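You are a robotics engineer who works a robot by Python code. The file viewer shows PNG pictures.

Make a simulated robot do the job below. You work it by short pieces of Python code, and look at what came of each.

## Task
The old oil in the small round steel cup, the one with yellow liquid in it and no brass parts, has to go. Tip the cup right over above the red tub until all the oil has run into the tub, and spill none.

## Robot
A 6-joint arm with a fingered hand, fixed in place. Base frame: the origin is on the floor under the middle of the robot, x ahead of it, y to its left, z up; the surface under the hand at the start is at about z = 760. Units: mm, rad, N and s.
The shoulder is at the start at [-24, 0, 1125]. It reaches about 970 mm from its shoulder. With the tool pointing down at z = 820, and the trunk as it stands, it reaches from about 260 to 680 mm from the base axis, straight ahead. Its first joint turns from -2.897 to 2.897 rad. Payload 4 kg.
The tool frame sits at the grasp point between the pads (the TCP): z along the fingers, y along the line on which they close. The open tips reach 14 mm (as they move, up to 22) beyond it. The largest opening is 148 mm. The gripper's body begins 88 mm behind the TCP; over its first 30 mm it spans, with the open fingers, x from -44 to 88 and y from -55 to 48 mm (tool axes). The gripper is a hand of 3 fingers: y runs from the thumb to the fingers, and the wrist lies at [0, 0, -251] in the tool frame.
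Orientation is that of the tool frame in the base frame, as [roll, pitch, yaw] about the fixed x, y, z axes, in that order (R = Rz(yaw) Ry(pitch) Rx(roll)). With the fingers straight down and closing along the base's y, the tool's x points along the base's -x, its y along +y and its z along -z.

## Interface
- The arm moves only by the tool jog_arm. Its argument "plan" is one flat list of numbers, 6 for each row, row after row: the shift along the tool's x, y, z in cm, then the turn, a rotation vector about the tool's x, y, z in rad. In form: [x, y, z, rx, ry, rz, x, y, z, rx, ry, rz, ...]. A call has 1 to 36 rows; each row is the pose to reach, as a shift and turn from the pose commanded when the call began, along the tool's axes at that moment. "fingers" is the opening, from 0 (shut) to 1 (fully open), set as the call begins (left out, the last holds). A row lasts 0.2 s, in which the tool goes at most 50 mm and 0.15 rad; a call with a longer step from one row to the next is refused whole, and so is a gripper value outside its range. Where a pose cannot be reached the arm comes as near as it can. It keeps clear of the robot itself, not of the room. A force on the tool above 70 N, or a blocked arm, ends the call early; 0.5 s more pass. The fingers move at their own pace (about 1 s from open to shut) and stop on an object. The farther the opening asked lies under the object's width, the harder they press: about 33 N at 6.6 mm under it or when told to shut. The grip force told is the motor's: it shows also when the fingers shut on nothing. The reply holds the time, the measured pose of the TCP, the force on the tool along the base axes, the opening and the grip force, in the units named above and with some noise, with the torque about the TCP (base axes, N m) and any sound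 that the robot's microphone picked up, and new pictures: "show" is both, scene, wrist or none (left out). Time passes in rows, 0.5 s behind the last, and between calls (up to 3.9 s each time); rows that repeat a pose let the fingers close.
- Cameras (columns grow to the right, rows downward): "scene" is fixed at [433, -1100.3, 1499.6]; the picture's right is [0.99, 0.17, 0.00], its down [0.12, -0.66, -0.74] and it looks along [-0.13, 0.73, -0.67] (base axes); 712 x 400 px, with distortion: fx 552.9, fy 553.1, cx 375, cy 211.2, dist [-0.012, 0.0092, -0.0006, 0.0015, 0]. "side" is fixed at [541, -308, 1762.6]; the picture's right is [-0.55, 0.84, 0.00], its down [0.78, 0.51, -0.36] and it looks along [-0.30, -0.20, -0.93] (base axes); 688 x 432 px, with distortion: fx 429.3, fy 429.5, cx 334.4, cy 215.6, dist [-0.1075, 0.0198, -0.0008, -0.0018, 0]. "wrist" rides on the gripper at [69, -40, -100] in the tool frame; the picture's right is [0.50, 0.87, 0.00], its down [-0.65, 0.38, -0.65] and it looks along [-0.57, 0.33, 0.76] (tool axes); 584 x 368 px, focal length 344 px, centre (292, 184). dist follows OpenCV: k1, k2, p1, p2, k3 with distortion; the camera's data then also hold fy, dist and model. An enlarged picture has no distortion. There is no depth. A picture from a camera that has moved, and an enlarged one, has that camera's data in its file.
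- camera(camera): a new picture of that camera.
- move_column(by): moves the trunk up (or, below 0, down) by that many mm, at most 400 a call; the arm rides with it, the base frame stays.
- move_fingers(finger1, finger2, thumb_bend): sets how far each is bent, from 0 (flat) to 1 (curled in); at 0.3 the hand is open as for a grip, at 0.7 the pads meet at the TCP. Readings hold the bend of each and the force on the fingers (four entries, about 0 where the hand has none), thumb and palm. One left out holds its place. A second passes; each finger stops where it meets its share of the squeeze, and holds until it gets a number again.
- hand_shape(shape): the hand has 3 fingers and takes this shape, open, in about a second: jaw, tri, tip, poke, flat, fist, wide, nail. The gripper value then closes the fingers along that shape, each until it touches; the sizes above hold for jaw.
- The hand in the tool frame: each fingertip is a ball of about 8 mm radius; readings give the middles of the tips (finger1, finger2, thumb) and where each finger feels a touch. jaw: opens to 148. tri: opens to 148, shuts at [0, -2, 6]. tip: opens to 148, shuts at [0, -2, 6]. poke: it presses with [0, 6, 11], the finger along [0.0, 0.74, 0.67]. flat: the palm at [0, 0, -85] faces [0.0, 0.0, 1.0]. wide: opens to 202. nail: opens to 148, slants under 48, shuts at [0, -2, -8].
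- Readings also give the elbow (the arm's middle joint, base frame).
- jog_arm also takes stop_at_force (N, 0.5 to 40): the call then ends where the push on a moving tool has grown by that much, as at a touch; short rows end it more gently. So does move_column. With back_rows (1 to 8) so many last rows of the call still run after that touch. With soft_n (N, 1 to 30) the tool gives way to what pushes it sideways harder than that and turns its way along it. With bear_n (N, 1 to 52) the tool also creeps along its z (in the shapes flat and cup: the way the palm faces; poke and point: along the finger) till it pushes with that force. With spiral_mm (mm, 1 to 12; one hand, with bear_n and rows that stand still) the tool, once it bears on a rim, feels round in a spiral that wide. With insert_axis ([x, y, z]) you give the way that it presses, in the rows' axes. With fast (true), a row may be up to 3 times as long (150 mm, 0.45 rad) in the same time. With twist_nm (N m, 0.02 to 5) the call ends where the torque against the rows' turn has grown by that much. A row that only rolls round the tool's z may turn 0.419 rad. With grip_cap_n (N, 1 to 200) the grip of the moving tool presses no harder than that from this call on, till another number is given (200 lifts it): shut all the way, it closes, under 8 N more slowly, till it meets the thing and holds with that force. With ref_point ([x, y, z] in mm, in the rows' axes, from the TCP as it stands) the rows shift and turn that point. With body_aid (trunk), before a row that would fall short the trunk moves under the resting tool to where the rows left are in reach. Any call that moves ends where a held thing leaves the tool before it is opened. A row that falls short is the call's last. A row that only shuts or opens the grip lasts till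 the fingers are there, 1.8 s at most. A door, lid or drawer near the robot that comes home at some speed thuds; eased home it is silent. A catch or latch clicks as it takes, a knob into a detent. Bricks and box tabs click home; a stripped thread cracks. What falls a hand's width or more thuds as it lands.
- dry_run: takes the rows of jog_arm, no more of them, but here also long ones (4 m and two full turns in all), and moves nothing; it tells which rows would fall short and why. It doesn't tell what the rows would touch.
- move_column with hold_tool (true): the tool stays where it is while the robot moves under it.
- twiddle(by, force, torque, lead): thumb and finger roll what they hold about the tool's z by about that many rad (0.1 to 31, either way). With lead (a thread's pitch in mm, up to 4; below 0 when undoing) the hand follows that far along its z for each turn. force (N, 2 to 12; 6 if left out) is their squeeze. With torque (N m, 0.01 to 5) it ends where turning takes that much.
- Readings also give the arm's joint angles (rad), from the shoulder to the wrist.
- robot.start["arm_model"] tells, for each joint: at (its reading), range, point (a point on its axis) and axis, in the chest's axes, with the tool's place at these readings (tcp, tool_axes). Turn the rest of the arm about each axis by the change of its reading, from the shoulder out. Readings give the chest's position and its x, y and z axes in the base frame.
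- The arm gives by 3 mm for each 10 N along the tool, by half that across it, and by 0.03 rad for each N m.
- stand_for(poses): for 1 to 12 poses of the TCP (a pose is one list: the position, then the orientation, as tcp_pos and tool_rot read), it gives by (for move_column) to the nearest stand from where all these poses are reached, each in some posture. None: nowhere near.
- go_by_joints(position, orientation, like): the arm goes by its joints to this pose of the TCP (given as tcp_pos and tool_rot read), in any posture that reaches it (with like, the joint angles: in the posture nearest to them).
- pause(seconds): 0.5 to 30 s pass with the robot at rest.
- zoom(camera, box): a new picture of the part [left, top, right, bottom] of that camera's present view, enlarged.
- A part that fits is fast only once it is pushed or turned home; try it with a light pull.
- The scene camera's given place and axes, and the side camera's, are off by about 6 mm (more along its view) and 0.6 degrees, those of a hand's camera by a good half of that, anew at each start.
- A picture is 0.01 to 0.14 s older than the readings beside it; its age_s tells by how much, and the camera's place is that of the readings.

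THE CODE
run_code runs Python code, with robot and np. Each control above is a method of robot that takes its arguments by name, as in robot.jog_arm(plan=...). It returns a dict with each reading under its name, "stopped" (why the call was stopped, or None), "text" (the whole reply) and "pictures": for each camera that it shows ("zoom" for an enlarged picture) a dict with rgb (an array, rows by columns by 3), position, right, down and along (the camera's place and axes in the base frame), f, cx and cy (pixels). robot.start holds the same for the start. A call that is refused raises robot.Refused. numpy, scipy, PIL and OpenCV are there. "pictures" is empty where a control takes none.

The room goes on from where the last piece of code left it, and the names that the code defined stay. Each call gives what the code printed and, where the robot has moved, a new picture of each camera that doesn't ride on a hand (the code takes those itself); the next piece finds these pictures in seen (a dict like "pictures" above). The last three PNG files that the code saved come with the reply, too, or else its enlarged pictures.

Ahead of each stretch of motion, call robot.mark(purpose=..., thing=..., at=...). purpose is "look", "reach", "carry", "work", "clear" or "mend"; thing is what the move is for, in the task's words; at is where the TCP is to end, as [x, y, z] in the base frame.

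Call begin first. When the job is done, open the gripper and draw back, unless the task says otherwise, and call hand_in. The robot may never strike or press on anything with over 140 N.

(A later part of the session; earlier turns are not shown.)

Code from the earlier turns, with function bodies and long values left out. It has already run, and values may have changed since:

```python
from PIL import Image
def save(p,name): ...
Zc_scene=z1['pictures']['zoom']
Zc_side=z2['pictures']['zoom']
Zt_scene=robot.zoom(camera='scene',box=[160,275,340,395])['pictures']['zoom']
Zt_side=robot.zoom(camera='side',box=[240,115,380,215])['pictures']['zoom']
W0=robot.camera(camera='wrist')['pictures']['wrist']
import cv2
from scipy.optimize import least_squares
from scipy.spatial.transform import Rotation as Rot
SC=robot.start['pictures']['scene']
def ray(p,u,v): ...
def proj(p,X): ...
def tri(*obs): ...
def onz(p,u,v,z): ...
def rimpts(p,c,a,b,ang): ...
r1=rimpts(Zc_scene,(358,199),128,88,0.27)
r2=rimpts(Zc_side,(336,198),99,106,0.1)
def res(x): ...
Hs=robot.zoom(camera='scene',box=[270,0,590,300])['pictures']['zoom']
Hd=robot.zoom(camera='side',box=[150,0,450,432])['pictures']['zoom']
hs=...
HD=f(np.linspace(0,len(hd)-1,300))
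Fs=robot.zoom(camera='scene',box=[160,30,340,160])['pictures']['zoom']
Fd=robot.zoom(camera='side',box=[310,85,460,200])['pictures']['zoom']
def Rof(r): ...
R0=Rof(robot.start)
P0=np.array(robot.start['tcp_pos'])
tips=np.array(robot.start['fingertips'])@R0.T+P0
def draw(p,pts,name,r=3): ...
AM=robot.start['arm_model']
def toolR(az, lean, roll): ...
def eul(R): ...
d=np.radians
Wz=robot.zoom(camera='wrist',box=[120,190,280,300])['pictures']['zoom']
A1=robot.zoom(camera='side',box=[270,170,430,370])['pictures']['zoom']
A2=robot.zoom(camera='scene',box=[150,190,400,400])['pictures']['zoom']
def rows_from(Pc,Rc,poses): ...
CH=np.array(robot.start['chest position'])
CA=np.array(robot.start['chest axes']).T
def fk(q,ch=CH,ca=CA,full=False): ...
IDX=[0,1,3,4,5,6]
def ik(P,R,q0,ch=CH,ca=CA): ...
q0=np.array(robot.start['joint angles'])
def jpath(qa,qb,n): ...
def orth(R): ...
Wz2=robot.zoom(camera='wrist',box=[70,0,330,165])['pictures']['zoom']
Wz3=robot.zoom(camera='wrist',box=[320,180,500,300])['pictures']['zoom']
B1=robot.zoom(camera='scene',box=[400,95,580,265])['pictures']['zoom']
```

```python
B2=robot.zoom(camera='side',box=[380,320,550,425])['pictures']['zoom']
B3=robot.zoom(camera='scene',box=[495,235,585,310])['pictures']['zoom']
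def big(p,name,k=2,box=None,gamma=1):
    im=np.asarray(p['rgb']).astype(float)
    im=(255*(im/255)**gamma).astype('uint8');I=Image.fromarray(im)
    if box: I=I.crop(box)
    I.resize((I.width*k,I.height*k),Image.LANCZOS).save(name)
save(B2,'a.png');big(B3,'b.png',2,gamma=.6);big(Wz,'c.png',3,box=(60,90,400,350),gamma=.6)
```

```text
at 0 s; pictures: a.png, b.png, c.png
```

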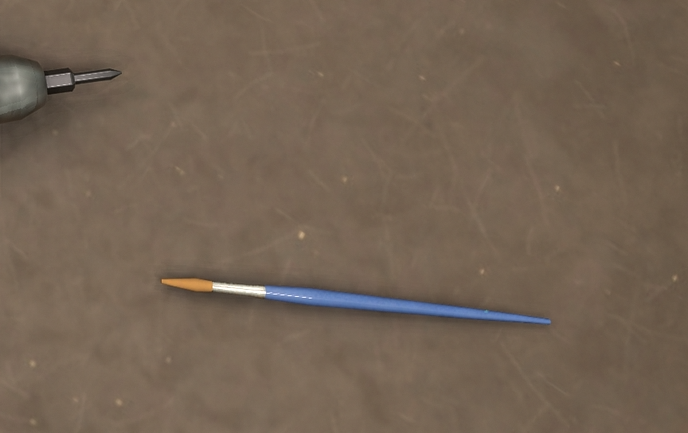

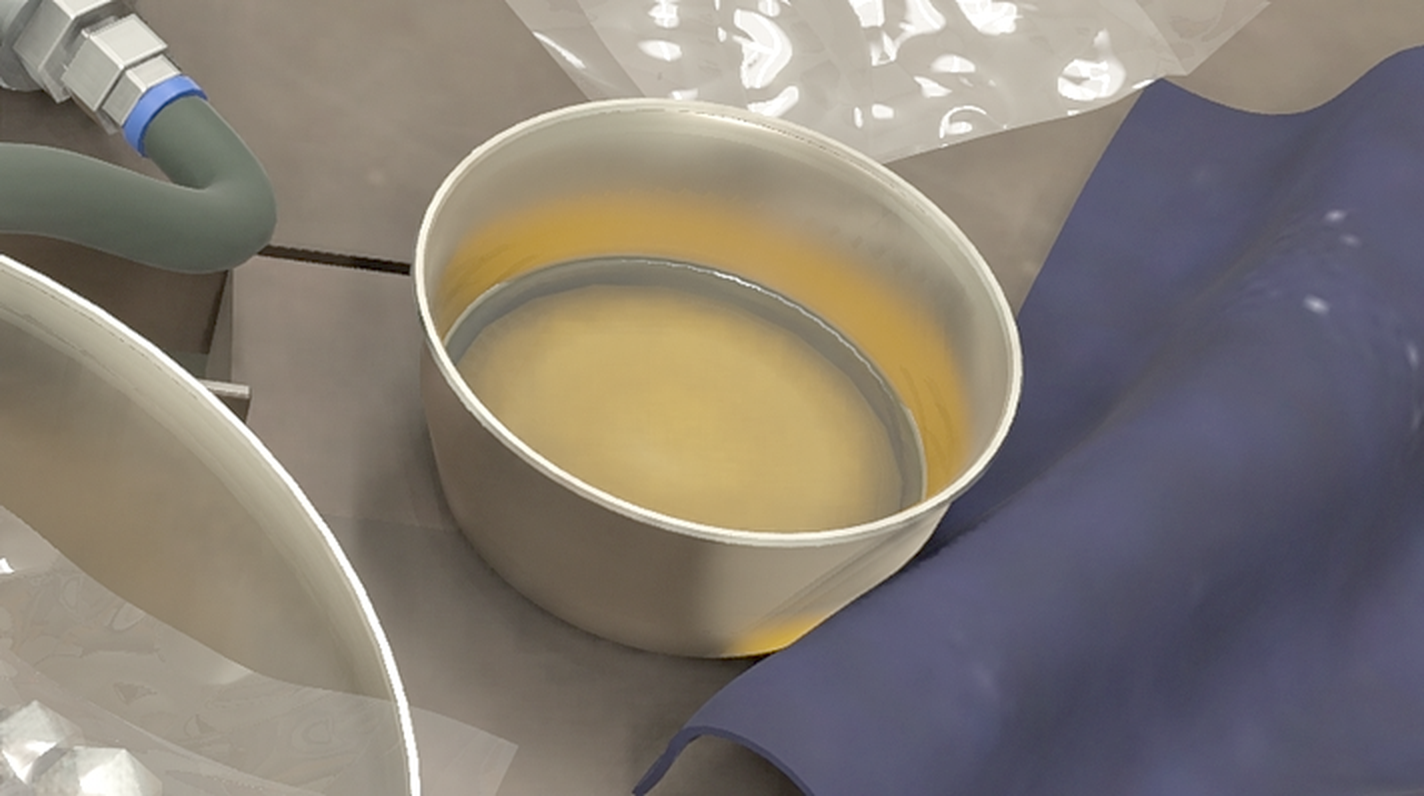

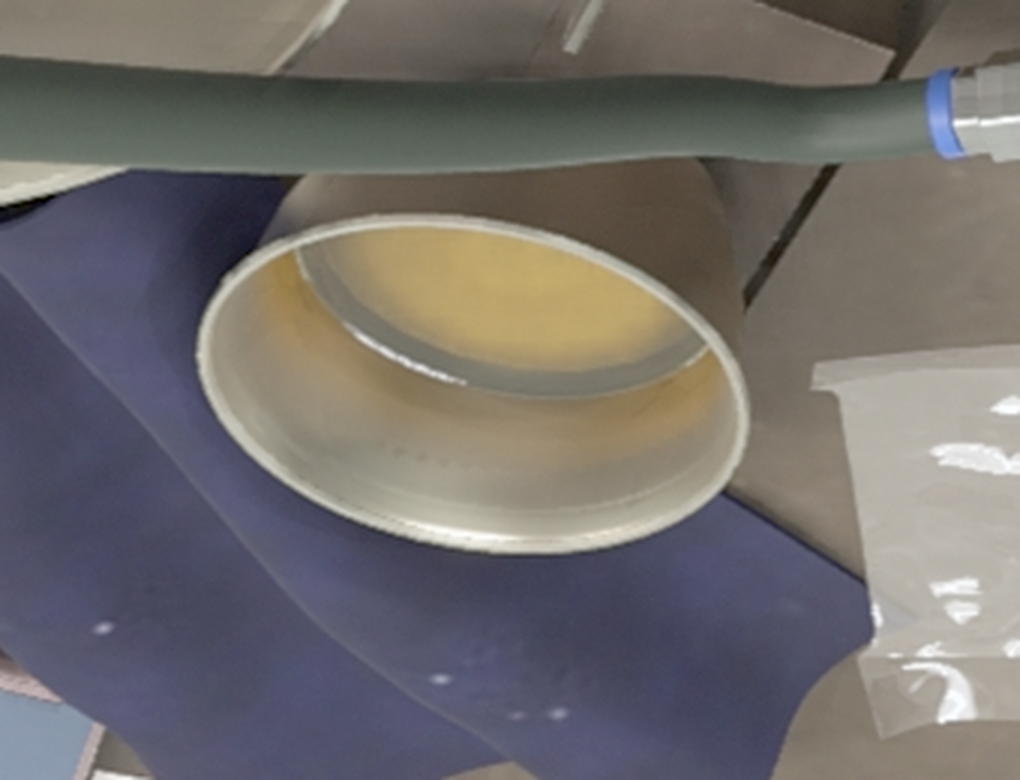

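```python
r3=rimpts(Wz,(218,217.5),92,54,0.17)
def fixrim(p,r):
    e=cv2.fitEllipse(r.astype('float32'))
    for _ in range(3):
        (cx,cy),(a,b),an=e;c,s_=np.cos(d(an)),np.sin(d(an));Q=(r-[cx,cy])@np.array([[c,-s_],[s_,c]])
        err=np.abs(np.hypot(Q[:,0]/a*2,Q[:,1]/b*2)-1)*min(a,b)/2
        k=err<max(1.,np.percentile(err,75));e=cv2.fitEllipse(r[k].astype('float32'))
    return r[k]
r1f,r2f,r3f=fixrim(Zc_scene,r1),fixrim(Zc_side,r2),fixrim(Wz,r3)
pts={
'brushtip':[(0,B1,287,163),(1,B2,161,281),(2,Wz3,146,207.5)],
'brushend':[(0,B1,196,39.5),(1,B2,551,322),(2,Wz3,504,209)],
'ferrule':[(0,B1,260,125),(1,B2,265.5,292),(2,Wz3,243,209)],
'tooltip':[(0,B1,185,192),(1,B2,122,72),(2,Wz3,133,94.5)],
'speck':[(0,B1,214,143),(1,B2,301,235),(2,Wz3,290.5,167)],
'sdtip':[(0,A2,299,117),(1,Zt_side,639,319)],
'valveA':[(0,Zt_scene,534,52),(1,Zt_side,401,411),(2,Wz2,272,43)],
'valveAend':[(0,Zt_scene,519,13),(1,Zt_side,473,428),(2,Wz2,363,36)],
'clothspot':[(0,B3,657.5,152),(2,Wz,60+440/3,90+679/3),(1,Zc_side,96,420)],
'corner':[(0,A2,290,89),(1,Zt_side,684,307)],
'lipend':[(0,B3,124,195.5),(1,Zc_side,410,55),(2,Wz,60+571/3,90+50/3)],
}
known=[(0,Fs,229,183,tips[0]),(0,Fs,524,215,tips[1]),(0,Fs,275,348,tips[2]),(1,Fd,463,147,tips[0]),(1,Fd,315,361,tips[1]),(1,Fd,178,134,tips[2])]
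def adj(p,c):
    q=dict(p);Rr=Rot.from_rotvec(c[3:]).as_matrix()
    q['position']=np.array(p['position'])+c[:3]
    for k in('right','down','along'): q[k]=Rr@np.array(p[k])
    return q
def rres(p,u,v,X):
    o,dd=ray(p,u,v);w=X-o;return w-dd*(w@dd)
for k,v in pts.items(): print(k,tri(*[o[1:] for o in v]))
names=list(pts)
def BA(x):
    C=x[:18].reshape(3,6);X=x[22:].reshape(-1,3);cup=x[18:22];o=[]
    for i,(sp,sr) in enumerate([(4.5,d(.4)),(4.5,d(.4)),(2.5,d(.25))]): o+=list(C[i,:3]/sp)+list(C[i,3:]/sr)
    for n,Xi in zip(names,X):
        for c,p,u,v in pts[n]: o+=list(rres(adj(p,C[c]),u,v,Xi)/0.7)
    for c,p,u,v,Xi in known: o+=list(rres(adj(p,C[c]),u,v,Xi)/2.)
    for c,p,r in((0,Zc_scene,r1f),(1,Zc_side,r2f),(2,Wz,r3f)):
        pa=adj(p,C[c]);P=np.array([onz(pa,u,v,cup[2]) for u,v in r[::2]]);o+=list((np.hypot(P[:,0]-cup[0],P[:,1]-cup[1])-cup[3])/1.)
    return np.array(o)
x0=np.r_[np.zeros(18),609,-434,805,46,np.concatenate([tri(*[o[1:] for o in pts[n]])[0] for n in names])]
s=least_squares(BA,x0,loss='soft_l1',x_scale=np.r_[np.tile([1,1,1,.002,.002,.002],3),np.ones(len(x0)-18)])
C=s.x[:18].reshape(3,6);print(C[:,:3].round(1),np.degrees(C[:,3:]).round(2));CUP=s.x[18:22];print('cup',CUP)
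cov=np.linalg.inv(s.jac.T@s.jac);print('sd',np.sqrt(np.diag(cov))[18:22])
for n in names: print(n,tri(*[(adj(p,C[c]),u,v) for c,p,u,v in pts[n]]))
```

```text
brushtip (array([ 457.98670132, -132.91935382,  768.7449293 ]), [6.4, 6.3, 0.5])
brushend (array([352.54404353,  65.55680351, 764.81256378]), [7.8, 7.7, 1.4])
ferrule (array([429.50632215, -79.96732419, 769.31582842]), [7.1, 7.0, 1.2])
tooltip (array([ 371.72258723, -210.77523326,  783.7650023 ]), [6.6, 6.3, 0.7])
speck (array([389.83265498, -74.50383614, 750.68704846]), [12.2, 5.8, 8.3])
sdtip (array([  90.79348512, -464.83452653,  772.06410517]), [8.1, 8.1])
valveA (array([ 223.96925391, -545.38885337,  789.42892703]), [7.1, 6.6, 0.6])
valveAend (array([ 204.55723575, -508.97710781,  773.16398002]), [7.3, 6.8, 0.6])
clothspot (array([ 708.95825902, -433.40043633,  815.4525536 ]), [20.7, 27.7, 44.2])
corner (array([  76.76225093, -444.47448557,  787.34257915]), [8.0, 8.0])
lipend (array([ 534.28830229, -444.42566231,  785.35894467]), [5.0, 4.7, 0.4])
[[-2.   8.7 -8.8]
 [ 0.6 -0.9 -2.1]
 [ 2.6  1.1 -0.6]] [[ 0.08 -0.65 -0.15]
 [ 0.09  0.29  0.12]
 [ 0.07 -0.15  0.01]]
cup [ 604.74172461 -432.38665306  809.00098104   45.91639064]
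sd [2.83403183 2.19293033 2.86250286 0.28843259]
brushtip (array([ 460.03354411, -133.44814638,  770.98665798]), [0.3, 0.3, 0.2])
brushend (array([355.32777511,  64.4500604 , 766.38739525]), [0.7, 0.4, 0.6])
ferrule (array([431.77197883, -80.66358267, 771.33204628]), [0.5, 0.2, 0.4])
tooltip (array([ 374.33785601, -210.87611359,  785.51316023]), [0.2, 0.3, 0.1])
speck (array([392.44538096, -75.14648705, 752.68595319]), [9.6, 2.2, 8.8])
sdtip (array([  96.49451193, -463.82203886,  774.27476969]), [0.2, 0.2])
valveA (array([ 227.74271203, -543.68994795,  791.24824514]), [0.1, 0.3, 0.2])
valveAend (array([ 208.49849706, -507.45996474,  774.9170936 ]), [0.2, 0.1, 0.3])
clothspot (array([ 708.81766775, -432.24343668,  818.28324419]), [16.6, 27.3, 40.3])
corner (array([  82.45852791, -443.61921286,  789.16839497]), [0.1, 0.1])
lipend (array([ 535.43021069, -443.40032185,  788.41692163]), [0.4, 0.5, 0.3])
at 0 s; pictures: none, as the robot has not moved
```

```python
pts.pop('speck');pts.pop('clothspot');names=list(pts)
x0=np.r_[np.zeros(18),609,-434,805,46,np.concatenate([tri(*[o[1:] for o in pts[n]])[0] for n in names])]
s=least_squares(BA,x0,loss='soft_l1',x_scale=np.r_[np.tile([1,1,1,.002,.002,.002],3),np.ones(len(x0)-18)])
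C=s.x[:18].reshape(3,6);print(C[:,:3].round(1),np.degrees(C[:,3:]).round(2));CUP=s.x[18:22];print('cup',CUP)
for n in names: print(n,tri(*[(adj(p,C[c]),u,v) for c,p,u,v in pts[n]]))
a0=lambda p:adj(p,C[0]);a1=lambda p:adj(p,C[1]);a2=lambda p:adj(p,C[2])
def circfit(obs):
    def f(x):
        return [np.hypot(*(onz(p,u,v,x[0])[:2]-CUP[:2]))-x[1] for p,u,v in obs]
    q=least_squares(f,[770,40]);return q.x,np.abs(q.fun).max()
print('base',circfit([(a0(B3),u/2,v/2) for u,v in [(462,535),(500,578),(550,612),(600,636),(660,653),(720,658),(760,654)]]))
print('oil',circfit([(a0(B3),u/2,v/2) for u,v in [(447,335),(480,295),(540,268),(620,256),(700,265),(780,296),(860,350),(910,415),(927,480)]]+[(a1(Zc_side),u,v) for u,v in [(263,198),(345,111),(426,198),(340,284)]]))
print('tub')
TUB=[]
for a,b in [((277,50),(447,200)),((466,84),(362,331)),((385,320),(182,224)),((166,280),(280,100))]:
    t=tri((a0(Zt_scene),*a),(a1(Zt_side),*b));print(t);TUB.append(t[0])
HOSE=[]
for u,v in hs:
    o1,d1=ray(a0(Hs),u,v);sg=[]
    for q in HD:
        o2,d2=ray(a1(Hd),*q);n=np.cross(d1,d2);n/=np.linalg.norm(n);sg.append((o2-o1)@n)
    i=np.abs(sg).argmin() if (u,v)!=hs[-1] else len(HD)-10
    t=tri((a0(Hs),u,v),(a1(Hd),*HD[i]));print(t[0].round(),t[1]);HOSE.append(t[0])
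HOSE=np.array(HOSE)
for z in (1300,1400,1500):
    pass
print('pipe dir check',proj(a1(Hd),[[HOSE[0][0],HOSE[0][1],z] for z in (1300,1400,1450,1500)]))
print('tray corners',tri((a0(A2),311,50),(a1(A1),466,58)),tri((a0(B1),281,347),(a1(A1),281,343)))
print('cloth corner',tri((a0(Zc_scene),540,99),(a2(Wz),60+865/3,90+580/3)),tri((a0(Zc_scene),352,370),(a1(Zc_side),225,98)))
```

```text
[[-0.3  6.3 -6.5]
 [ 0.6 -0.4  2. ]
 [ 2.3  0.8 -0.6]] [[-0.01 -0.62 -0.16]
 [ 0.11  0.16  0.07]
 [ 0.07 -0.12 -0.01]]
cup [ 607.14768056 -432.4853105   806.62680567   46.17260374]
brushtip (array([ 461.82518148, -131.53171087,  767.98060401]), [0.5, 0.2, 0.4])
brushend (array([356.5781712 ,  67.84352148, 763.08917402]), [0.3, 0.4, 0.3])
ferrule (array([433.42281937, -78.36287019, 768.25908451]), [0.3, 0.3, 0.2])
tooltip (array([ 375.56143018, -209.45530231,  782.7603534 ]), [0.3, 0.3, 0.2])
sdtip (array([  95.98835472, -463.66536102,  771.6195041 ]), [0.2, 0.2])
valveA (array([ 227.98588309, -544.15994834,  788.98096093]), [0.1, 0.3, 0.2])
valveAend (array([ 208.65466083, -507.71896635,  772.4662397 ]), [0.2, 0.1, 0.3])
corner (array([  81.87863142, -443.33322426,  786.59485693]), [0.0, 0.0])
lipend (array([ 537.43680445, -443.52271394,  785.9587957 ]), [0.4, 0.4, 0.3])
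base (array([766.38269265,  37.30653572]), np.float64(0.17085439875192066))
oil (array([776.52106847,  39.12124625]), np.float64(0.5586015582810973))
tub
(array([ 115.74103491, -587.8787555 ,  819.61688922]), [1.4, 1.4])
(array([ 207.17362105, -584.89920536,  810.3048473 ]), [0.5, 0.5])
(array([ 208.93136201, -710.78730279,  809.40351258]), [1.2, 1.2])
(array([ 111.28334967, -710.0474833 ,  811.90452506]), [1.6, 1.6])
[ 328. -526. 1261.] [1.5, 1.5]
[ 327. -529. 1225.] [0.1, 0.1]
[ 325. -531. 1180.] [0.1, 0.1]
[ 326. -534. 1142.] [0.1, 0.1]
[ 330. -542. 1110.] [0.2, 0.2]
[ 340. -546. 1086.] [0.3, 0.3]
[ 361. -551. 1054.] [0.1, 0.1]
[ 382. -555. 1022.] [0.1, 0.1]
[ 401. -560.  987.] [0.3, 0.3]
[ 415. -563.  954.] [0.1, 0.1]
[ 431. -560.  931.] [0.1, 0.1]
[ 450. -537.  907.] [0.1, 0.1]
[ 480. -487.  868.] [0.1, 0.1]
[ 508. -449.  829.] [0.0, 0.0]
[ 532. -407.  787.] [0.0, 0.0]
[ 526. -388.  786.] [0.4, 0.4]
pipe dir check [[328.42203202 131.6256261 ]
 [318.21875054  80.97886039]
 [311.33458742  46.80744233]
 [302.63548389   3.62707342]]
tray corners (array([  83.11653819, -387.93257654,  786.94832855]), [0.5, 0.5]) (array([ 469.38263271, -387.70126557,  785.9515654 ]), [0.1, 0.1])
cloth corner (array([ 692.74168869, -330.78752377,  765.77885068]), [5.0, 5.0]) (array([ 603.42575095, -505.30967912,  791.97315741]), [1.5, 1.5])
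at 0 s; pictures: none, as the robot has not moved
```

```python
def ortho(p,c,half,z,res=3,gamma=.55):
    n=int(2*half*res);xs=c[0]-half+np.arange(n)/res;ys=c[1]+half-np.arange(n)/res
    X,Y=np.meshgrid(xs,ys);uv=proj(p,np.c_[X.ravel(),Y.ravel(),np.full(n*n,z)]).reshape(n,n,2).astype('float32')
    im=cv2.remap(np.asarray(p['rgb']).astype('uint8'),uv[...,0],uv[...,1],cv2.INTER_LINEAR)
    im=np.ascontiguousarray((255*(im/255)**gamma).astype('uint8'))
    for g in range(int(np.ceil((c[0]-half)/20)*20),int(c[0]+half),20):
        u=int((g-c[0]+half)*res);cv2.line(im,(u,0),(u,8),(255,255,0),1);cv2.putText(im,str(g),(u-12,20),0,.35,(255,255,0),1)
    for g in range(int(np.ceil((c[1]-half)/20)*20),int(c[1]+half),20):
        v=int((c[1]+half-g)*res);cv2.line(im,(0,v),(8,v),(255,255,0),1);cv2.putText(im,str(g),(10,v+4),0,.35,(255,255,0),1)
    return im
E1=robot.zoom(camera='side',box=[190,310,330,430])['pictures']['zoom']
E0=robot.zoom(camera='scene',box=[470,220,680,370])['pictures']['zoom']
Image.fromarray(ortho(a1(E1),CUP,125,780)).save('a.png')
Image.fromarray(ortho(a0(E0),CUP,125,780)).save('b.png')
Image.fromarray(ortho(a2(Wz),CUP,125,780)).save('c.png')
# finger knuckles
for n,a,b in [('base',(420,45),(339,185)),('k1',(481,122),(329,281)),('k2',(511,181),(320,340)),('tip',(524,215),(315,361))]:
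    X,e=tri((a0(Fs),*a),(a1(Fd),*b));t=R0.T@(X-P0);print(n,t.round(),np.hypot(*t[:2]).round(),e)
# bowl
bs=[(372,305),(380,272),(410,254),(445,252),(490,272),(512,310),(500,345),(450,363),(400,348)]
bd=[(27,210),(45,150),(120,113),(200,140),(231,205),(200,275),(125,307),(55,280)]
def f(x): return [np.hypot(*(onz(p,u,v,x[2])[:2]-x[:2]))-x[3] for p,l in((a0(SC),bs),(a1(A1),bd)) for u,v in l]
q=least_squares(f,[450,-600,850,100]);BOWL=q.x;print('bowl',q.x,np.abs(q.fun).max())
```

```text
base [-38.  21. -86.] 44.0 [1.8, 1.8]
k1 [-59.  34. -45.] 68.0 [0.9, 0.9]
k2 [-69.  40. -12.] 80.0 [0.3, 0.3]
tip [-73.  41.   6.] 84.0 [0.7, 0.7]
bowl [ 448.16534754 -586.63599062  863.03119796  101.22556542] 5.744613585169503
at 0 s; pictures: a.png, b.png, c.png
```

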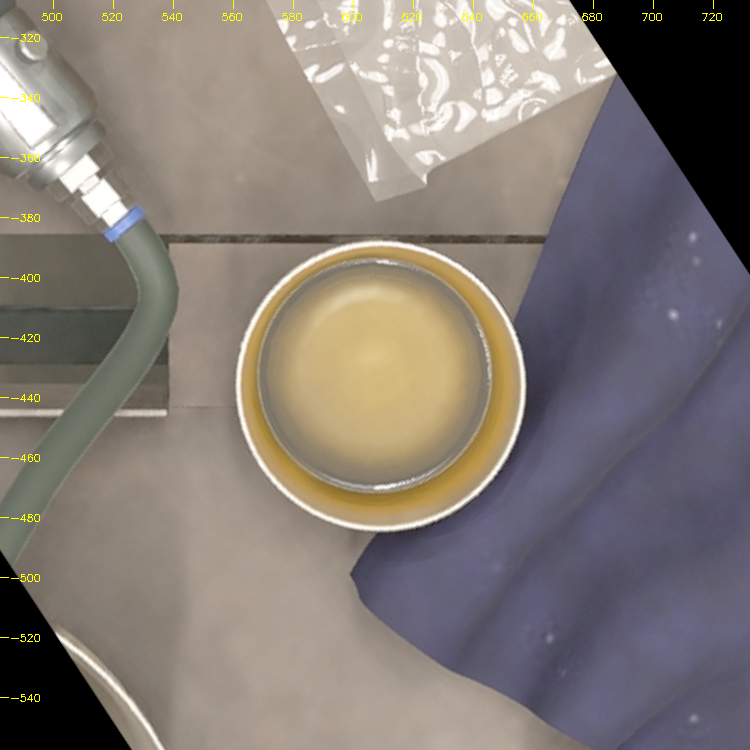

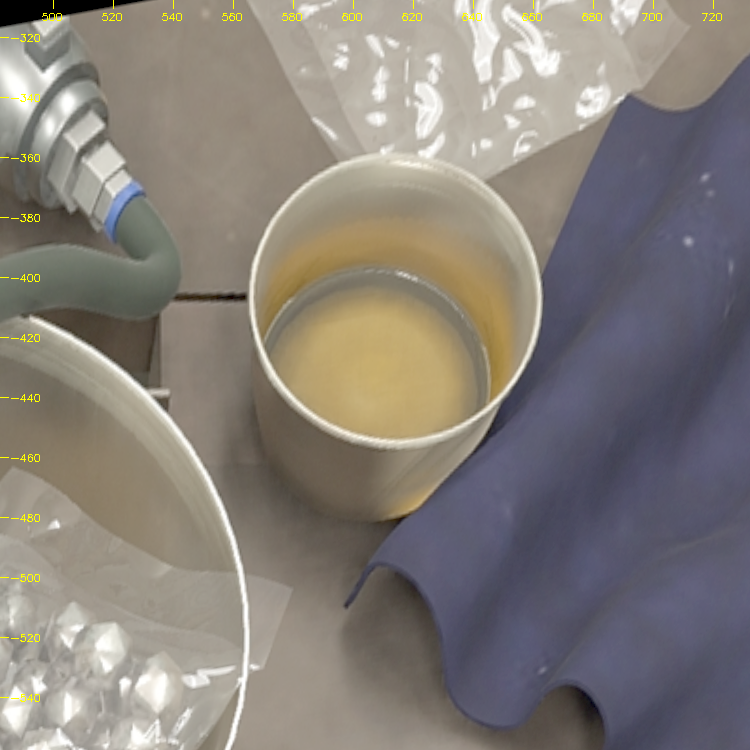

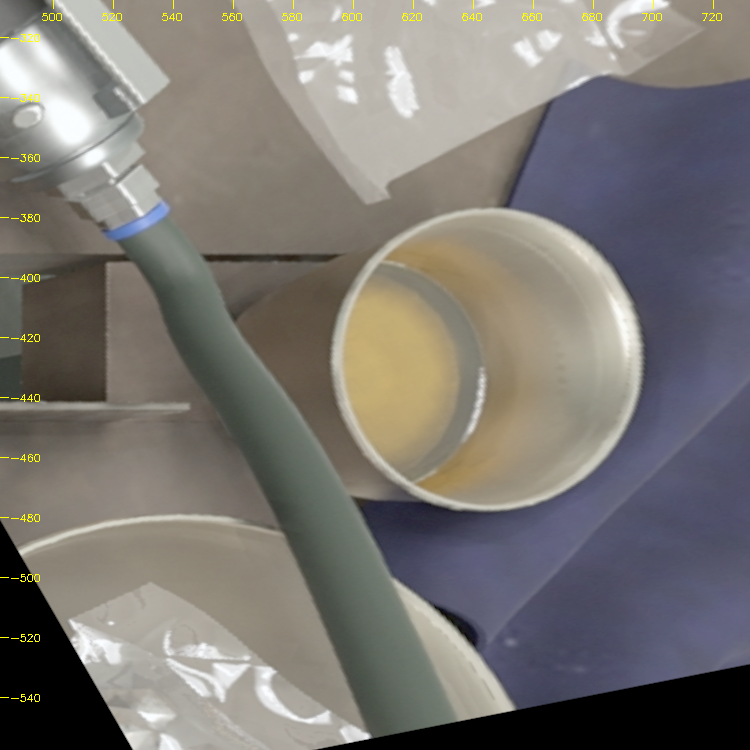

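```python
ia=ortho(a0(Zt_scene),(158,-648),110,811,gamma=.7);ib=ortho(a1(Zt_side),(158,-648),110,811,gamma=.7)
Image.fromarray(np.hstack([ia,ib])).save('a.png')
print([onz(a1(Zt_side),u,v,786.5).round() for u,v in [(280,82),(500,208),(680,312)]])
print([onz(a0(A2),u,v,786.5).round() for u,v in [(148,395),(220,245),(289,100)]])
for z in (765,770,775,780):
  print(z,[onz(a1(Zt_side),u,v,z).round() for u,v in [(280,82),(500,208)]],[onz(a0(A2),u,v,z).round() for u,v in [(148,395),(220,245)]])
# oil volume and tilt at which it reaches the lip
zz,xx,yy=np.meshgrid(np.arange(0.25,43.5,.5),np.arange(-46,46,.5)+.25,np.arange(-46,46,.5)+.25,indexing='ij')
ins=np.hypot(xx,yy)<36.5+(45-36.5)*zz/43.5
print('oil ml',(ins&(zz<13)).sum()/8e3)
for th in range(25,85,5):
    t=d(th);h=zz*np.cos(t)-xx*np.sin(t);print(th,round((ins&(h<43.5*np.cos(t)-45*np.sin(t))).sum()/8e3,1),end='; ')
```

```text
[array([  88., -728.,  786.]), array([  86., -568.,  786.]), array([  86., -444.,  786.])]
[array([  89., -761.,  786.]), array([  88., -626.,  786.]), array([  86., -457.,  786.])]
765 [array([  78., -738.,  765.]), array([  76., -574.,  765.])] [array([  79., -751.,  765.]), array([  78., -612.,  765.])]
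770 [array([  80., -736.,  770.]), array([  79., -573.,  770.])] [array([  81., -753.,  770.]), array([  80., -615.,  770.])]
775 [array([  82., -733.,  775.]), array([  81., -572.,  775.])] [array([  84., -756.,  775.]), array([  82., -618.,  775.])]
780 [array([  85., -731.,  780.]), array([  83., -570.,  780.])] [array([  86., -758.,  780.]), array([  85., -622.,  780.])]
oil ml 58.2805
25 110.7; 30 87.3; 35 66.9; 40 50.7; 45 38.4; 50 27.9; 55 19.7; 60 13.2; 65 8.0; 70 4.0; 75 1.1; 80 0.0;
at 0 s; pictures: a.png
```

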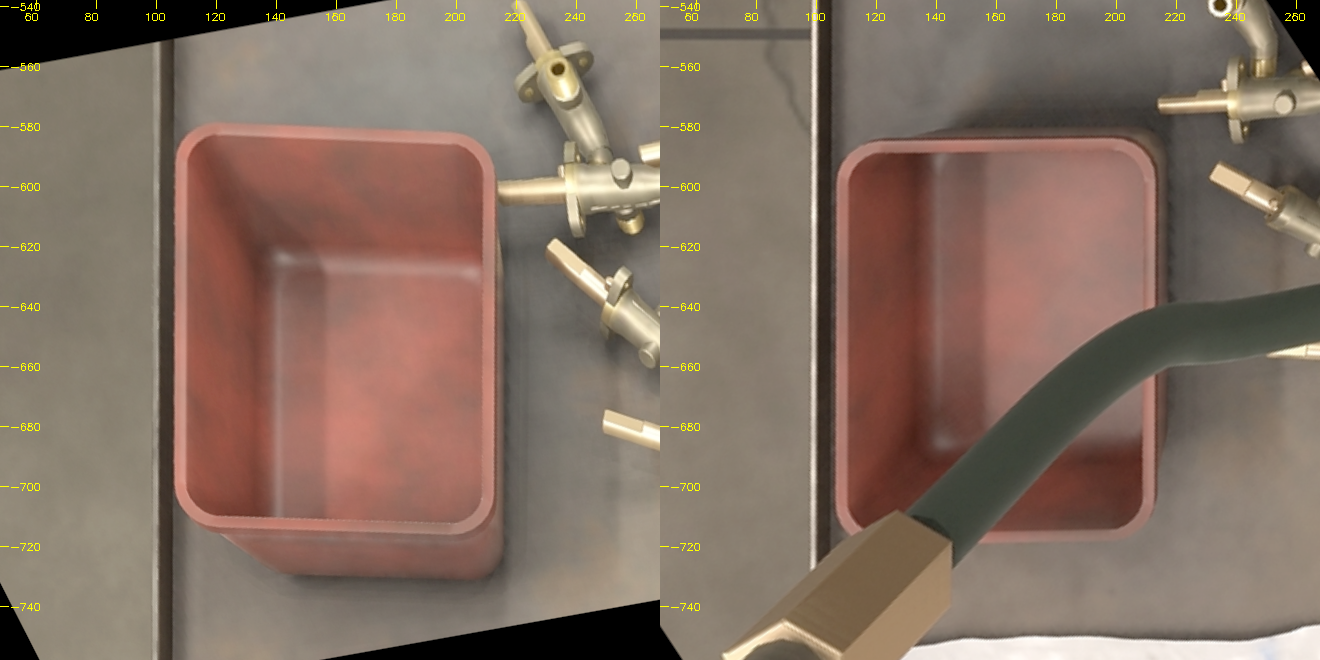

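```python
from scipy.interpolate import CubicSpline, PchipInterpolator
Rz=lambda a:Rot.from_rotvec([0,0,a]).as_matrix()
LEAN=d(12.5);LAZ=d(-35);LIPAZ=d(-50)
def down_R(yaz):
    y=np.array([np.cos(yaz),np.sin(yaz),0]);z=np.array([0,0,-1.]);return np.stack([np.cross(y,z),y,z],1)
def leanM(az,l): return Rot.from_rotvec(l*np.array([np.sin(az),-np.cos(az),0])).as_matrix()
RG=leanM(LAZ,LEAN)@down_R(LIPAZ)
tipc=np.array([CUP[0]+1.5*np.cos(LAZ),CUP[1]+1.5*np.sin(LAZ),787.])
PG=tipc-13*RG[:,2]
print('PG',PG,RG[:,2])
# cup frame: origin rim centre, x to the lip, z up
Rc0=Rz(LIPAZ);Pc0=CUP[:3].copy()
R_ct=Rc0.T@RG;P_ct=Rc0.T@(PG-Pc0)
def tool_of(Pc,Rc): return Pc+Rc@P_ct,Rc@R_ct
def cupR(az,th): return Rz(az)@Rot.from_rotvec([0,th,0]).as_matrix()
def seg(a,b,r,n=6): return [np.r_[np.array(a)+(np.array(b)-np.array(a))*t,r] for t in np.linspace(0,1,n)]
def hand(rt):
    k=(rt-53)/29;S=[]
    ch=[(44,-86,13),(58+10*k,-41-4*k,14),(59+21*k,-5-7*k,13),(rt,13-7*k,10)]
    for az in (30,150,270):
        e=np.array([np.cos(d(az)),np.sin(d(az))])
        for (ra,za,w),(rb,zb,w2) in zip(ch[:-1],ch[1:]): S+=seg([*(ra*e),za],[*(rb*e),zb],min(w,w2) if zb>0 else max(w,w2),4)
    for z in (-98,-112,-126):
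        for az in range(0,360,30): S.append([39*np.cos(d(az)),39*np.sin(d(az)),z,13])
    S+=seg([0,0,-160],[0,0,-200],42,3)+[[0,0,-251,55],[72,-42,-108,23]]
    return np.array(S,float)
CUPS=np.array([[r*np.cos(a),r*np.sin(a),z,1.5] for r,z in((46,0),(37,-44)) for a in d(np.arange(0,360,15))])
HL=np.vstack([[HOSE[0][0],HOSE[0][1],1700],HOSE]);HP=np.vstack([np.linspace(a,b,12) for a,b in zip(HL[:-1],HL[1:])]);HR=np.where(HP[:,2]>1250,16,9)
def box(S,lo,hi): return (np.linalg.norm(np.maximum(np.maximum(np.array(lo)-S[:,:3],S[:,:3]-hi),0),axis=1)-S[:,3]).min()
def clear(P,R,q,rt=53,cup=True):
    H=hand(rt);S=np.c_[H[:,:3]@R.T+P,H[:,3]]
    pt=fk(q,full=True)[2];S=np.vstack([S,seg(pt[1],pt[3],65,8),seg(pt[3],pt[5],52,10)])
    if cup:
        Rc=R@R_ct.T;Pc=P-Rc@P_ct;S=np.vstack([S,np.c_[CUPS[:,:3]@Rc.T+Pc,CUPS[:,3]]])
    o={}
    o['hose']=(np.linalg.norm(S[:,None,:3]-HP[None],axis=2)-S[:,3:4]-HR[None]).min()
    o['tub']=box(S,[106,-719,700],[214,-582,817])
    o['lip']=min(box(S,[82,-1500,700],[90,-443,788]),box(S,[82,-446,700],[538,-386,788]))
    o['table']=box(S,[82,-1500,700],[1500,600,763])
    o['bowl']=(np.hypot(np.maximum(np.hypot(S[:,0]-BOWL[0],S[:,1]-BOWL[1])-104,0),np.maximum(S[:,2]-866,0))-S[:,3]).min()
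    return {k:int(v) for k,v in o.items()}
qG,e=ik(PG,RG,[.6,1.3,0,.55,0,1,0]);print(qG.round(2),e,clear(PG,RG,qG,64,False))
H=hand(53);print((H[[11,23,35],:3]@RG.T+PG).round())
PAZ=d(-220)
q=np.array([1.25,1.0,0,1.0,0,1.2,2.4])
for th,lz in [(10,885),(20,878),(30,870),(40,863),(50,858),(60,853),(70,850),(80,848),(90,848),(100,850),(110,854),(120,862),(130,874),(140,888)]:
    Rc=cupR(PAZ,d(th));L=np.array([163,-652,lz]);P,R=tool_of(L-46*Rc[:,0],Rc)
    q,e=ik(P,R,q);print(th,P.round(),q.round(2),round(e,3),clear(P,R,q))
```

```text
PG [ 606.07154825 -431.73179455  799.69184809] [ 0.17729695 -0.12414466 -0.97629601]
[0.6  1.33 0.   0.52 0.08 0.97 0.25] 7.375962834449823e-11 {'hose': 14, 'tub': 362, 'lip': 12, 'table': 3, 'bowl': 44}
[[ 660. -424.  795.]
 [ 590. -483.  790.]
 [ 575. -393.  776.]]
10 [ 200. -682.  886.] [1.23 1.31 0.   0.43 0.06 1.37 2.6 ] 0.0 {'hose': 89, 'tub': 24, 'lip': 94, 'table': 78, 'bowl': 120}
20 [ 199. -682.  888.] [1.27 1.09 0.   0.9  0.18 0.98 2.5 ] 0.0 {'hose': 107, 'tub': 21, 'lip': 94, 'table': 75, 'bowl': 119}
30 [ 197. -680.  888.] [1.3  0.98 0.   1.16 0.39 0.71 2.31] 0.0 {'hose': 131, 'tub': 17, 'lip': 91, 'table': 71, 'bowl': 118}
40 [ 194. -678.  888.] [1.34 0.92 0.   1.36 0.77 0.52 1.93] 0.0 {'hose': 157, 'tub': 16, 'lip': 88, 'table': 70, 'bowl': 118}
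50 [ 191. -675.  890.] [1.38 0.89 0.   1.51 1.36 0.47 1.34] 0.0 {'hose': 177, 'tub': 18, 'lip': 86, 'table': 72, 'bowl': 119}
60 [ 186. -671.  890.] [1.41 0.9  0.   1.62 1.85 0.58 0.83] 0.0 {'hose': 194, 'tub': 20, 'lip': 82, 'table': 74, 'bowl': 121}
70 [ 181. -666.  892.] [1.45 0.94 0.   1.7  2.12 0.78 0.55] 0.0 {'hose': 207, 'tub': 24, 'lip': 78, 'table': 78, 'bowl': 124}
80 [ 175. -661.  893.] [1.47 1.   0.   1.74 2.26 1.01 0.4 ] 0.0 {'hose': 208, 'tub': 29, 'lip': 75, 'table': 83, 'bowl': 128}
90 [ 169. -656.  895.] [1.49 1.08 0.   1.75 2.34 1.23 0.31] 0.0 {'hose': 208, 'tub': 29, 'lip': 72, 'table': 83, 'bowl': 132}
100 [ 162. -651.  898.] [1.5  1.17 0.   1.72 2.39 1.45 0.26] 0.0 {'hose': 209, 'tub': 31, 'lip': 61, 'table': 85, 'bowl': 134}
110 [ 156. -646.  901.] [1.5  1.27 0.   1.66 2.44 1.65 0.24] 0.0 {'hose': 210, 'tub': 22, 'lip': 45, 'table': 69, 'bowl': 137}
120 [ 150. -640.  906.] [1.49 1.37 0.   1.58 2.49 1.82 0.25] 0.0 {'hose': 210, 'tub': 13, 'lip': 30, 'table': 55, 'bowl': 141}
130 [ 144. -636.  915.] [1.46 1.45 0.   1.47 2.56 1.98 0.28] 0.0 {'hose': 209, 'tub': 7, 'lip': 20, 'table': 43, 'bowl': 146}
140 [ 139. -631.  924.] [1.43 1.54 0.   1.35 2.66 2.1  0.34] 0.0 {'hose': 207, 'tub': 1, 'lip': 8, 'table': 25, 'bowl': 149}
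at 0 s; pictures: none, as the robot has not moved
```

```python
for h in (-40,-45,-50,-55):
  for th,lz in [(130,880),(130,895),(135,895),(135,910)]:
    Rc=cupR(d(h-180),d(th));L=np.array([158,-652,lz]);P,R=tool_of(L-46*Rc[:,0],Rc)
    q,e=ik(P,R,[1.46,1.45,0,1.47,2.56,1.98,.28]);print(h,th,lz,q.round(2),round(e,3),clear(P,R,q))
def sm(t): t=np.clip(t,0,1);return t*t*(3-2*t)
def trap(n,a=.25,b=.3):
    t=(np.arange(2000)+.5)/2000;v=np.minimum(sm(t/a),sm((1-t)/b))+1e-3;c=np.cumsum(v)/v.sum()
    return np.interp(np.arange(1,n+1)/n,t+.5/2000,c)
def spline(W):
    W=np.array(W,float);s=np.r_[0,np.cumsum(np.linalg.norm(np.diff(W,axis=0),axis=1))]
    cs=CubicSpline(s/s[-1],W,bc_type='natural');u=np.linspace(0,1,800);p=cs(u);a=np.r_[0,np.cumsum(np.linalg.norm(np.diff(p,axis=0),axis=1))]
    return (lambda t:cs(np.interp(t,a/a[-1],u))),a[-1]
def check(ps,q,Pp,Rp,rt=53,cup=True,every=1):
    for i,(P,R) in enumerate(ps):
        qn,e=ik(P,R,q)
        if i%every==0 or i==len(ps)-1: print(i,P.round(),'step',round(np.linalg.norm(P-Pp)),round(Rot.from_matrix(Rp.T@R).magnitude(),3),qn[IDX].round(2),'dq',np.abs(qn-q).max().round(2),round(e,3),clear(P,R,qn,rt,cup))
        q,Pp,Rp=qn,P,R
    return q
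PPRE=PG+np.array([-9,6,75.])
f,Ln=spline([P0,(270,-375,1040),(420,-345,985),(540,-385,925),PPRE]);print(Ln)
n=30;T=trap(n,.12,.18);TA=trap(n,.08,.12)
APP=[(f(t),leanM(LAZ,LEAN*sm(t*1.1))@down_R(d(90)+(LIPAZ-d(90))*ta)) for t,ta in zip(T,TA)]
check(APP,q0,P0,R0,82,False,2)
print(robot.dry_run(plan=rows_from(P0,R0,APP+[(PG,RG)]))['text'])
```

```text
-40 130 880 [1.48 1.44 0.   1.49 2.55 1.98 0.28] 0.0 {'hose': 210, 'tub': 15, 'lip': 27, 'table': 51, 'bowl': 151}
-40 130 895 [1.48 1.4  0.   1.53 2.55 1.98 0.29] 0.0 {'hose': 203, 'tub': 27, 'lip': 42, 'table': 62, 'bowl': 155}
-40 135 895 [1.46 1.46 0.   1.45 2.59 2.05 0.31] 0.0 {'hose': 205, 'tub': 18, 'lip': 30, 'table': 48, 'bowl': 155}
-40 135 910 [1.47 1.42 0.   1.49 2.59 2.05 0.31] 0.0 {'hose': 198, 'tub': 30, 'lip': 41, 'table': 54, 'bowl': 159}
-45 130 880 [1.44 1.42 0.   1.55 2.66 1.99 0.25] 0.0 {'hose': 209, 'tub': 12, 'lip': 25, 'table': 41, 'bowl': 148}
-45 130 895 [1.44 1.39 0.   1.58 2.65 1.99 0.25] 0.0 {'hose': 201, 'tub': 24, 'lip': 36, 'table': 49, 'bowl': 151}
-45 135 895 [1.43 1.44 0.   1.51 2.69 2.06 0.27] 0.0 {'hose': 204, 'tub': 14, 'lip': 22, 'table': 34, 'bowl': 151}
-45 135 910 [1.43 1.4  0.   1.55 2.69 2.06 0.27] 0.0 {'hose': 197, 'tub': 27, 'lip': 31, 'table': 41, 'bowl': 156}
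-50 130 880 [1.4  1.41 0.   1.59 2.77 2.   0.22] 0.0 {'hose': 208, 'tub': 11, 'lip': 17, 'table': 27, 'bowl': 144}
-50 130 895 [1.4  1.37 0.   1.63 2.77 2.   0.22] 0.0 {'hose': 200, 'tub': 23, 'lip': 22, 'table': 35, 'bowl': 147}
-50 135 895 [1.39 1.43 0.   1.55 2.8  2.07 0.24] 0.0 {'hose': 202, 'tub': 13, 'lip': 12, 'table': 19, 'bowl': 148}
-50 135 910 [1.4  1.39 0.   1.59 2.8  2.07 0.24] 0.0 {'hose': 195, 'tub': 26, 'lip': 15, 'table': 27, 'bowl': 152}
-55 130 880 [1.36 1.4  0.   1.63 2.89 2.01 0.2 ] 0.0 {'hose': 207, 'tub': 12, 'lip': 0, 'table': 12, 'bowl': 141}
-55 130 895 [1.36 1.36 0.   1.66 2.89 2.01 0.2 ] 0.0 {'hose': 200, 'tub': 24, 'lip': 6, 'table': 22, 'bowl': 144}
-55 135 895 [1.35 1.42 0.   1.59 2.92 2.08 0.22] 0.0 {'hose': 201, 'tub': 15, 'lip': -4, 'table': 4, 'bowl': 144}
-55 135 910 [1.35 1.38 0.   1.63 2.92 2.07 0.22] 0.0 {'hose': 194, 'tub': 27, 'lip': 0, 'table': 14, 'bowl': 149}
550.9051589647465
0 [ 147. -465. 1079.] step 1 0.013 [ 1.27  0.34  1.68  0.14  1.09 -2.89] dq 0.01 0.0 {'hose': 120, 'tub': 248, 'lip': 274, 'table': 299, 'bowl': 262}
2 [ 165. -449. 1073.] step 17 0.09 [ 1.22  0.32  1.72  0.14  1.06 -2.7 ] dq 0.12 0.0 {'hose': 110, 'tub': 245, 'lip': 269, 'table': 294, 'bowl': 247}
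4 [ 198. -422. 1063.] step 22 0.091 [ 1.14  0.29  1.78  0.15  1.01 -2.44] dq 0.13 0.0 {'hose': 99, 'tub': 244, 'lip': 259, 'table': 283, 'bowl': 229}
6 [ 231. -398. 1053.] step 22 0.091 [ 1.05  0.27  1.83  0.16  0.96 -2.18] dq 0.13 0.0 {'hose': 96, 'tub': 246, 'lip': 249, 'table': 271, 'bowl': 212}
8 [ 267. -376. 1041.] step 22 0.091 [ 0.96  0.27  1.85  0.16  0.9  -1.92] dq 0.13 0.0 {'hose': 101, 'tub': 250, 'lip': 236, 'table': 258, 'bowl': 197}
10 [ 305. -360. 1028.] step 22 0.091 [ 0.88  0.29  1.85  0.16  0.85 -1.66] dq 0.13 0.0 {'hose': 110, 'tub': 256, 'lip': 222, 'table': 244, 'bowl': 182}
12 [ 344. -349. 1014.] step 22 0.092 [ 0.8   0.33  1.82  0.16  0.8  -1.4 ] dq 0.13 0.0 {'hose': 120, 'tub': 265, 'lip': 206, 'table': 230, 'bowl': 167}
14 [ 384. -344.  999.] step 22 0.092 [ 0.73  0.4   1.76  0.15  0.76 -1.15] dq 0.12 0.0 {'hose': 132, 'tub': 276, 'lip': 189, 'table': 213, 'bowl': 151}
16 [ 425. -345.  983.] step 22 0.091 [ 0.68  0.47  1.68  0.14  0.74 -0.91] dq 0.12 0.0 {'hose': 124, 'tub': 290, 'lip': 171, 'table': 194, 'bowl': 134}
18 [ 464. -353.  967.] step 22 0.091 [ 0.64  0.56  1.56  0.13  0.73 -0.68] dq 0.11 0.0 {'hose': 105, 'tub': 305, 'lip': 154, 'table': 175, 'bowl': 116}
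20 [ 501. -366.  949.] step 22 0.091 [ 0.62  0.67  1.42  0.11  0.74 -0.46] dq 0.11 0.0 {'hose': 89, 'tub': 322, 'lip': 134, 'table': 154, 'bowl': 97}
22 [ 535. -382.  928.] step 22 0.091 [ 0.61  0.78  1.26  0.1   0.78 -0.26] dq 0.1 0.0 {'hose': 76, 'tub': 339, 'lip': 112, 'table': 132, 'bowl': 76}
24 [ 565. -402.  905.] step 22 0.09 [ 0.6   0.92  1.05  0.1   0.84 -0.06] dq 0.11 0.0 {'hose': 70, 'tub': 357, 'lip': 87, 'table': 107, 'bowl': 54}
26 [ 588. -419.  884.] step 15 0.089 [0.6  1.05 0.84 0.09 0.92 0.13] dq 0.1 0.0 {'hose': 59, 'tub': 358, 'lip': 65, 'table': 87, 'bowl': 39}
28 [ 597. -425.  875.] step 4 0.034 [0.6  1.12 0.73 0.09 0.96 0.23] dq 0.04 0.0 {'hose': 53, 'tub': 356, 'lip': 58, 'table': 79, 'bowl': 34}
29 [ 597. -426.  875.] step 1 0.006 [0.6  1.12 0.73 0.09 0.97 0.24] dq 0.01 0.0 {'hose': 53, 'tub': 356, 'lip': 57, 'table': 78, 'bowl': 34}
every row is in reach
fingertips at the last pose, as now bent (base frame): [[688.0, -419.0, 807.0], [580.0, -510.0, 799.0], [557.0, -372.0, 778.0]]
at 0 s; pictures: scene, side
```

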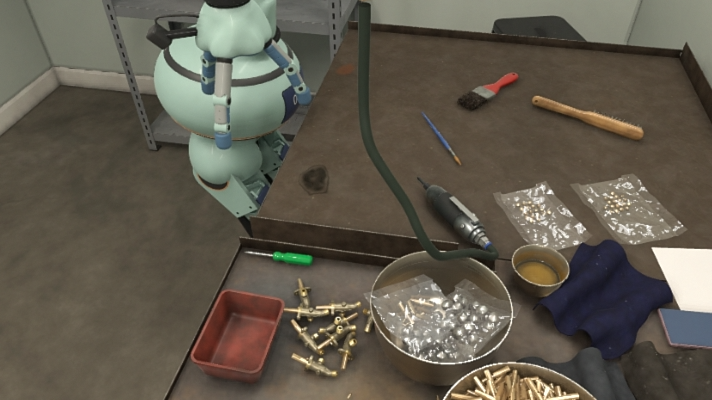

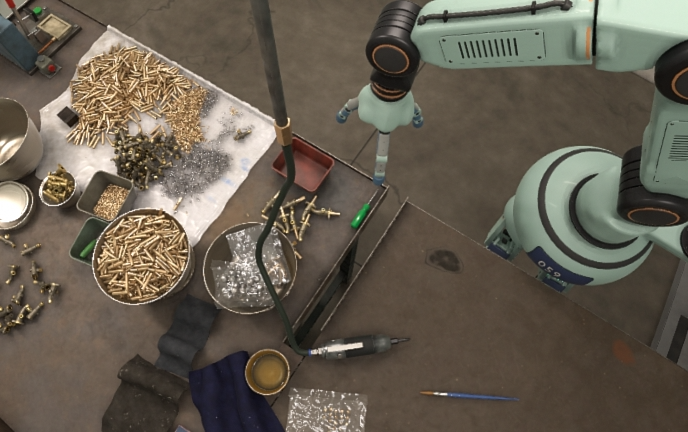

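```python
PPRE=PG+np.array([-1,1,58.])
f,Ln=spline([P0,(270,-375,1040),(420,-345,990),(548,-390,925),PPRE])
n=26;T=trap(n,.12,.2);TA=trap(n,.08,.15)
APP=[(f(t),leanM(LAZ,LEAN*sm(t*1.1))@down_R(d(90)+(LIPAZ-d(90))*ta)) for t,ta in zip(T,TA)]
APP[-1]=(PPRE,RG)
check(APP,q0,P0,R0,68,False,5)
CMD=[P0.copy(),R0.copy()]
def go(ps,**kw):
    r=robot.jog_arm(plan=rows_from(CMD[0],CMD[1],ps),**kw)
    if r['stopped'] is None: CMD[0],CMD[1]=np.array(ps[-1][0],float),ps[-1][1]
    else: CMD[0],CMD[1]=np.array(r['tcp_pos']),Rof(r)
    print(r['text']);print('err',(np.array(r['tcp_pos'])-ps[-1][0]).round(1),Rot.from_matrix(ps[-1][1].T@Rof(r)).as_rotvec().round(3))
    return r
robot.mark(purpose='reach',thing='small round steel cup with the old oil',at=PG.round().tolist())
r=go(APP,fingers=0.78,show='wrist')
W1=r['pictures']['wrist'];r_pre=r
circ=lambda c,rad,n=36:np.array([[c[0]+rad*np.cos(a),c[1]+rad*np.sin(a),c[2]] for a in np.linspace(0,2*np.pi,n,endpoint=False)])
draw(W1,circ(CUP,46.2),'a.png',1)
```

```text
0 [ 148. -464. 1079.] step 2 0.019 [ 1.27  0.34  1.69  0.14  1.09 -2.89] dq 0.02 0.0 {'hose': 120, 'tub': 247, 'lip': 271, 'table': 296, 'bowl': 263}
5 [ 234. -396. 1051.] step 26 0.107 [ 1.04  0.27  1.83  0.15  0.95 -2.17] dq 0.16 0.0 {'hose': 96, 'tub': 248, 'lip': 244, 'table': 267, 'bowl': 213}
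10 [ 349. -348. 1014.] step 26 0.107 [ 0.79  0.34  1.81  0.15  0.81 -1.39] dq 0.15 0.0 {'hose': 121, 'tub': 272, 'lip': 204, 'table': 228, 'bowl': 168}
15 [ 471. -356.  970.] step 26 0.107 [ 0.64  0.58  1.52  0.12  0.76 -0.69] dq 0.13 0.0 {'hose': 110, 'tub': 315, 'lip': 155, 'table': 178, 'bowl': 120}
20 [ 570. -404.  903.] step 26 0.106 [ 0.6   0.94  1.02  0.09  0.86 -0.1 ] dq 0.12 0.0 {'hose': 71, 'tub': 360, 'lip': 82, 'table': 105, 'bowl': 61}
25 [ 605. -431.  858.] step 1 0.006 [0.6  1.2  0.61 0.08 1.01 0.25] dq 0.01 0.0 {'hose': 42, 'tub': 365, 'lip': 43, 'table': 61, 'bowl': 42}
t: 5.7
tcp_pos: [605.1, -431.4, 857.5]
tool_rot: [2.933, -0.057, 0.703]
force: [0.5, -0.2, -1.0]
wrist_torque: [0.0, 0.04, 0.0]
grip_width: 113.6
gripper_force: 0.0
shape: jaw
bend: [0.39, 0.39, 0.4]
finger forces: [0.0, 0.0, 0.0, 0.0, 0.0, 0.1]
fingertips: [[56.8, 33.1, 6.1], [-56.6, 33.5, 5.5], [-0.2, -64.7, 5.5]]
joint angles: [0.602, 1.206, 0.0, 0.6, 0.084, 1.011, 0.248]
elbow: [285.5, -206.4, 1182.7]
joints allow a turn about the tool's z of: [2.618, -3.142]
trunk travel left (down, up): [-275.0, 42.0]
chest position: [-54.7, 0.6, 1129.7]
chest axes: [[0.9912, 0.0, -0.1323], [0.0, 1.0, 0.0], [0.1323, 0.0, 0.9912]]
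err [ 0.  -0.7 -0.2] [0.002 0.001 0.001]
at 6 s; pictures: scene, side, a.png
```

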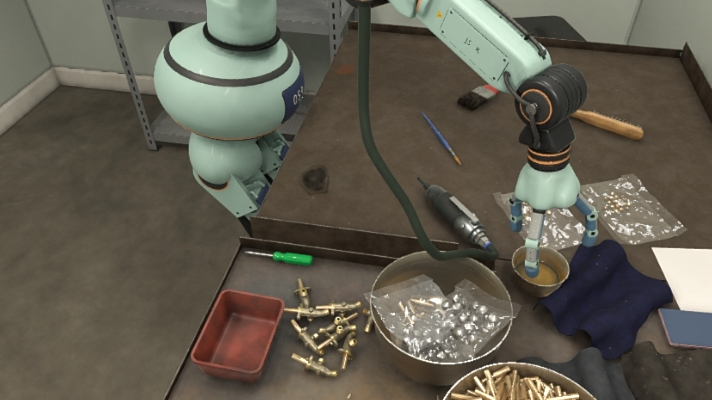

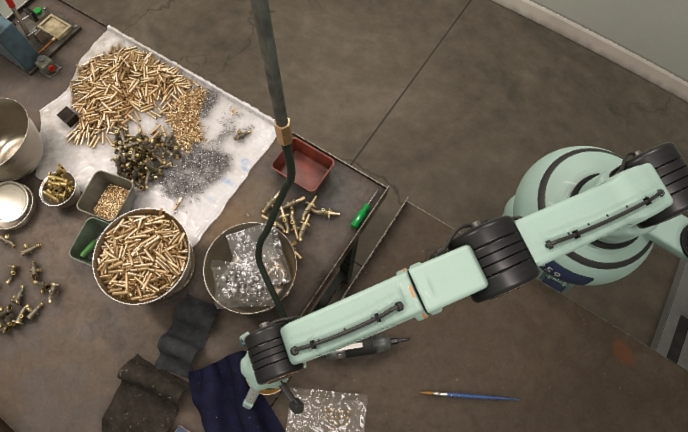

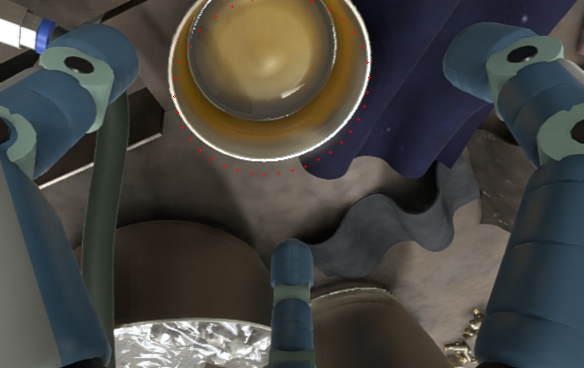

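```python
W1=robot.camera(camera='wrist')['pictures']['wrist']
from scipy.ndimage import map_coordinates
def ridge(p,cxy,pts_,w=7):
    g=np.asarray(p['rgb']).astype(float).min(2);out=[]
    for q in pts_:
        nrm=(q-cxy)/np.linalg.norm(q-cxy);S=q+np.linspace(-w,w,57)[:,None]*nrm
        if S[:,1].min()<1 or S[:,0].min()<1 or S[:,1].max()>g.shape[0]-2 or S[:,0].max()>g.shape[1]-2: continue
        out.append(S[map_coordinates(g,[S[:,1],S[:,0]],order=1).argmax()])
    return np.array(out)
cx=np.array([270,62.]);g_=np.array([cx+[100*np.cos(a),97*np.sin(a)] for a in d(np.arange(-35,216,5))])
rw=ridge(W1,cx,g_)
def fitrim(p,r,rad=46.2,x0=None):
    q=least_squares(lambda x:[np.hypot(*(onz(p,u,v,x[2])[:2]-x[:2]))-rad for u,v in r],CUP[:3] if x0 is None else x0,loss='soft_l1',f_scale=.3);return q.x,np.median(np.abs(q.fun))
print(fitrim(W1,rw))
print({a:b for a,b in W1.items() if a!='rgb'})
Pm,Rm=np.array(r_pre['tcp_pos']),Rof(r_pre)
print('cam in tool',Rm.T@(W1['position']-Pm),Rm.T@W1['along'],' at start',R0.T@(W0['position']-P0))
tp=np.array(r_pre['fingertips'])@Rm.T+Pm;print(tp,proj(W1,tp))
im=np.ascontiguousarray(np.asarray(W1['rgb']).astype('uint8')).copy();im=cv2.resize(im,None,fx=2,fy=2,interpolation=cv2.INTER_CUBIC)
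for q in rw: cv2.circle(im,tuple((q*2+.5).round().astype(int).tolist()),2,(255,0,0),-1)
for q in proj(W1,tp): cv2.circle(im,tuple((q*2+.5).round().astype(int).tolist()),5,(255,255,0),1)
Image.fromarray(im).save('a.png')
G0=robot.zoom(camera='scene',box=[470,185,640,305])['pictures']['zoom']
draw(a0(G0),np.vstack([tp,circ(CUP,46.2)]),'b.png',2)
```

```text
(array([ 609.74016134, -424.6552624 ,  803.83277757]), np.float64(0.08931465129276717))
{'position': array([ 614.8, -343.6,  951. ]), 'right': array([ 0.9204, -0.3311,  0.2077]), 'down': array([-0.3792, -0.6274,  0.6801]), 'along': array([-0.0949, -0.7048, -0.703 ]), 'f': 344.3, 'cx': 292.0, 'cy': 184.0, 'age_s': 0.034}
cam in tool [  69.38611549  -40.82210226 -100.32099952] [-0.56725126  0.32690356  0.75585589]  at start [  68.023872    -40.31960268 -101.0761222 ]
[[ 670.07641827 -420.43908407  861.62109093]
 [ 583.84692747 -493.86260031  855.82952996]
 [ 565.57775585 -383.41629361  838.74003896]] [[469.94849551  80.66247536]
 [294.93042847 264.88325425]
 [121.04912137  83.15707638]]
at 6 s; pictures: a.png, b.png
```

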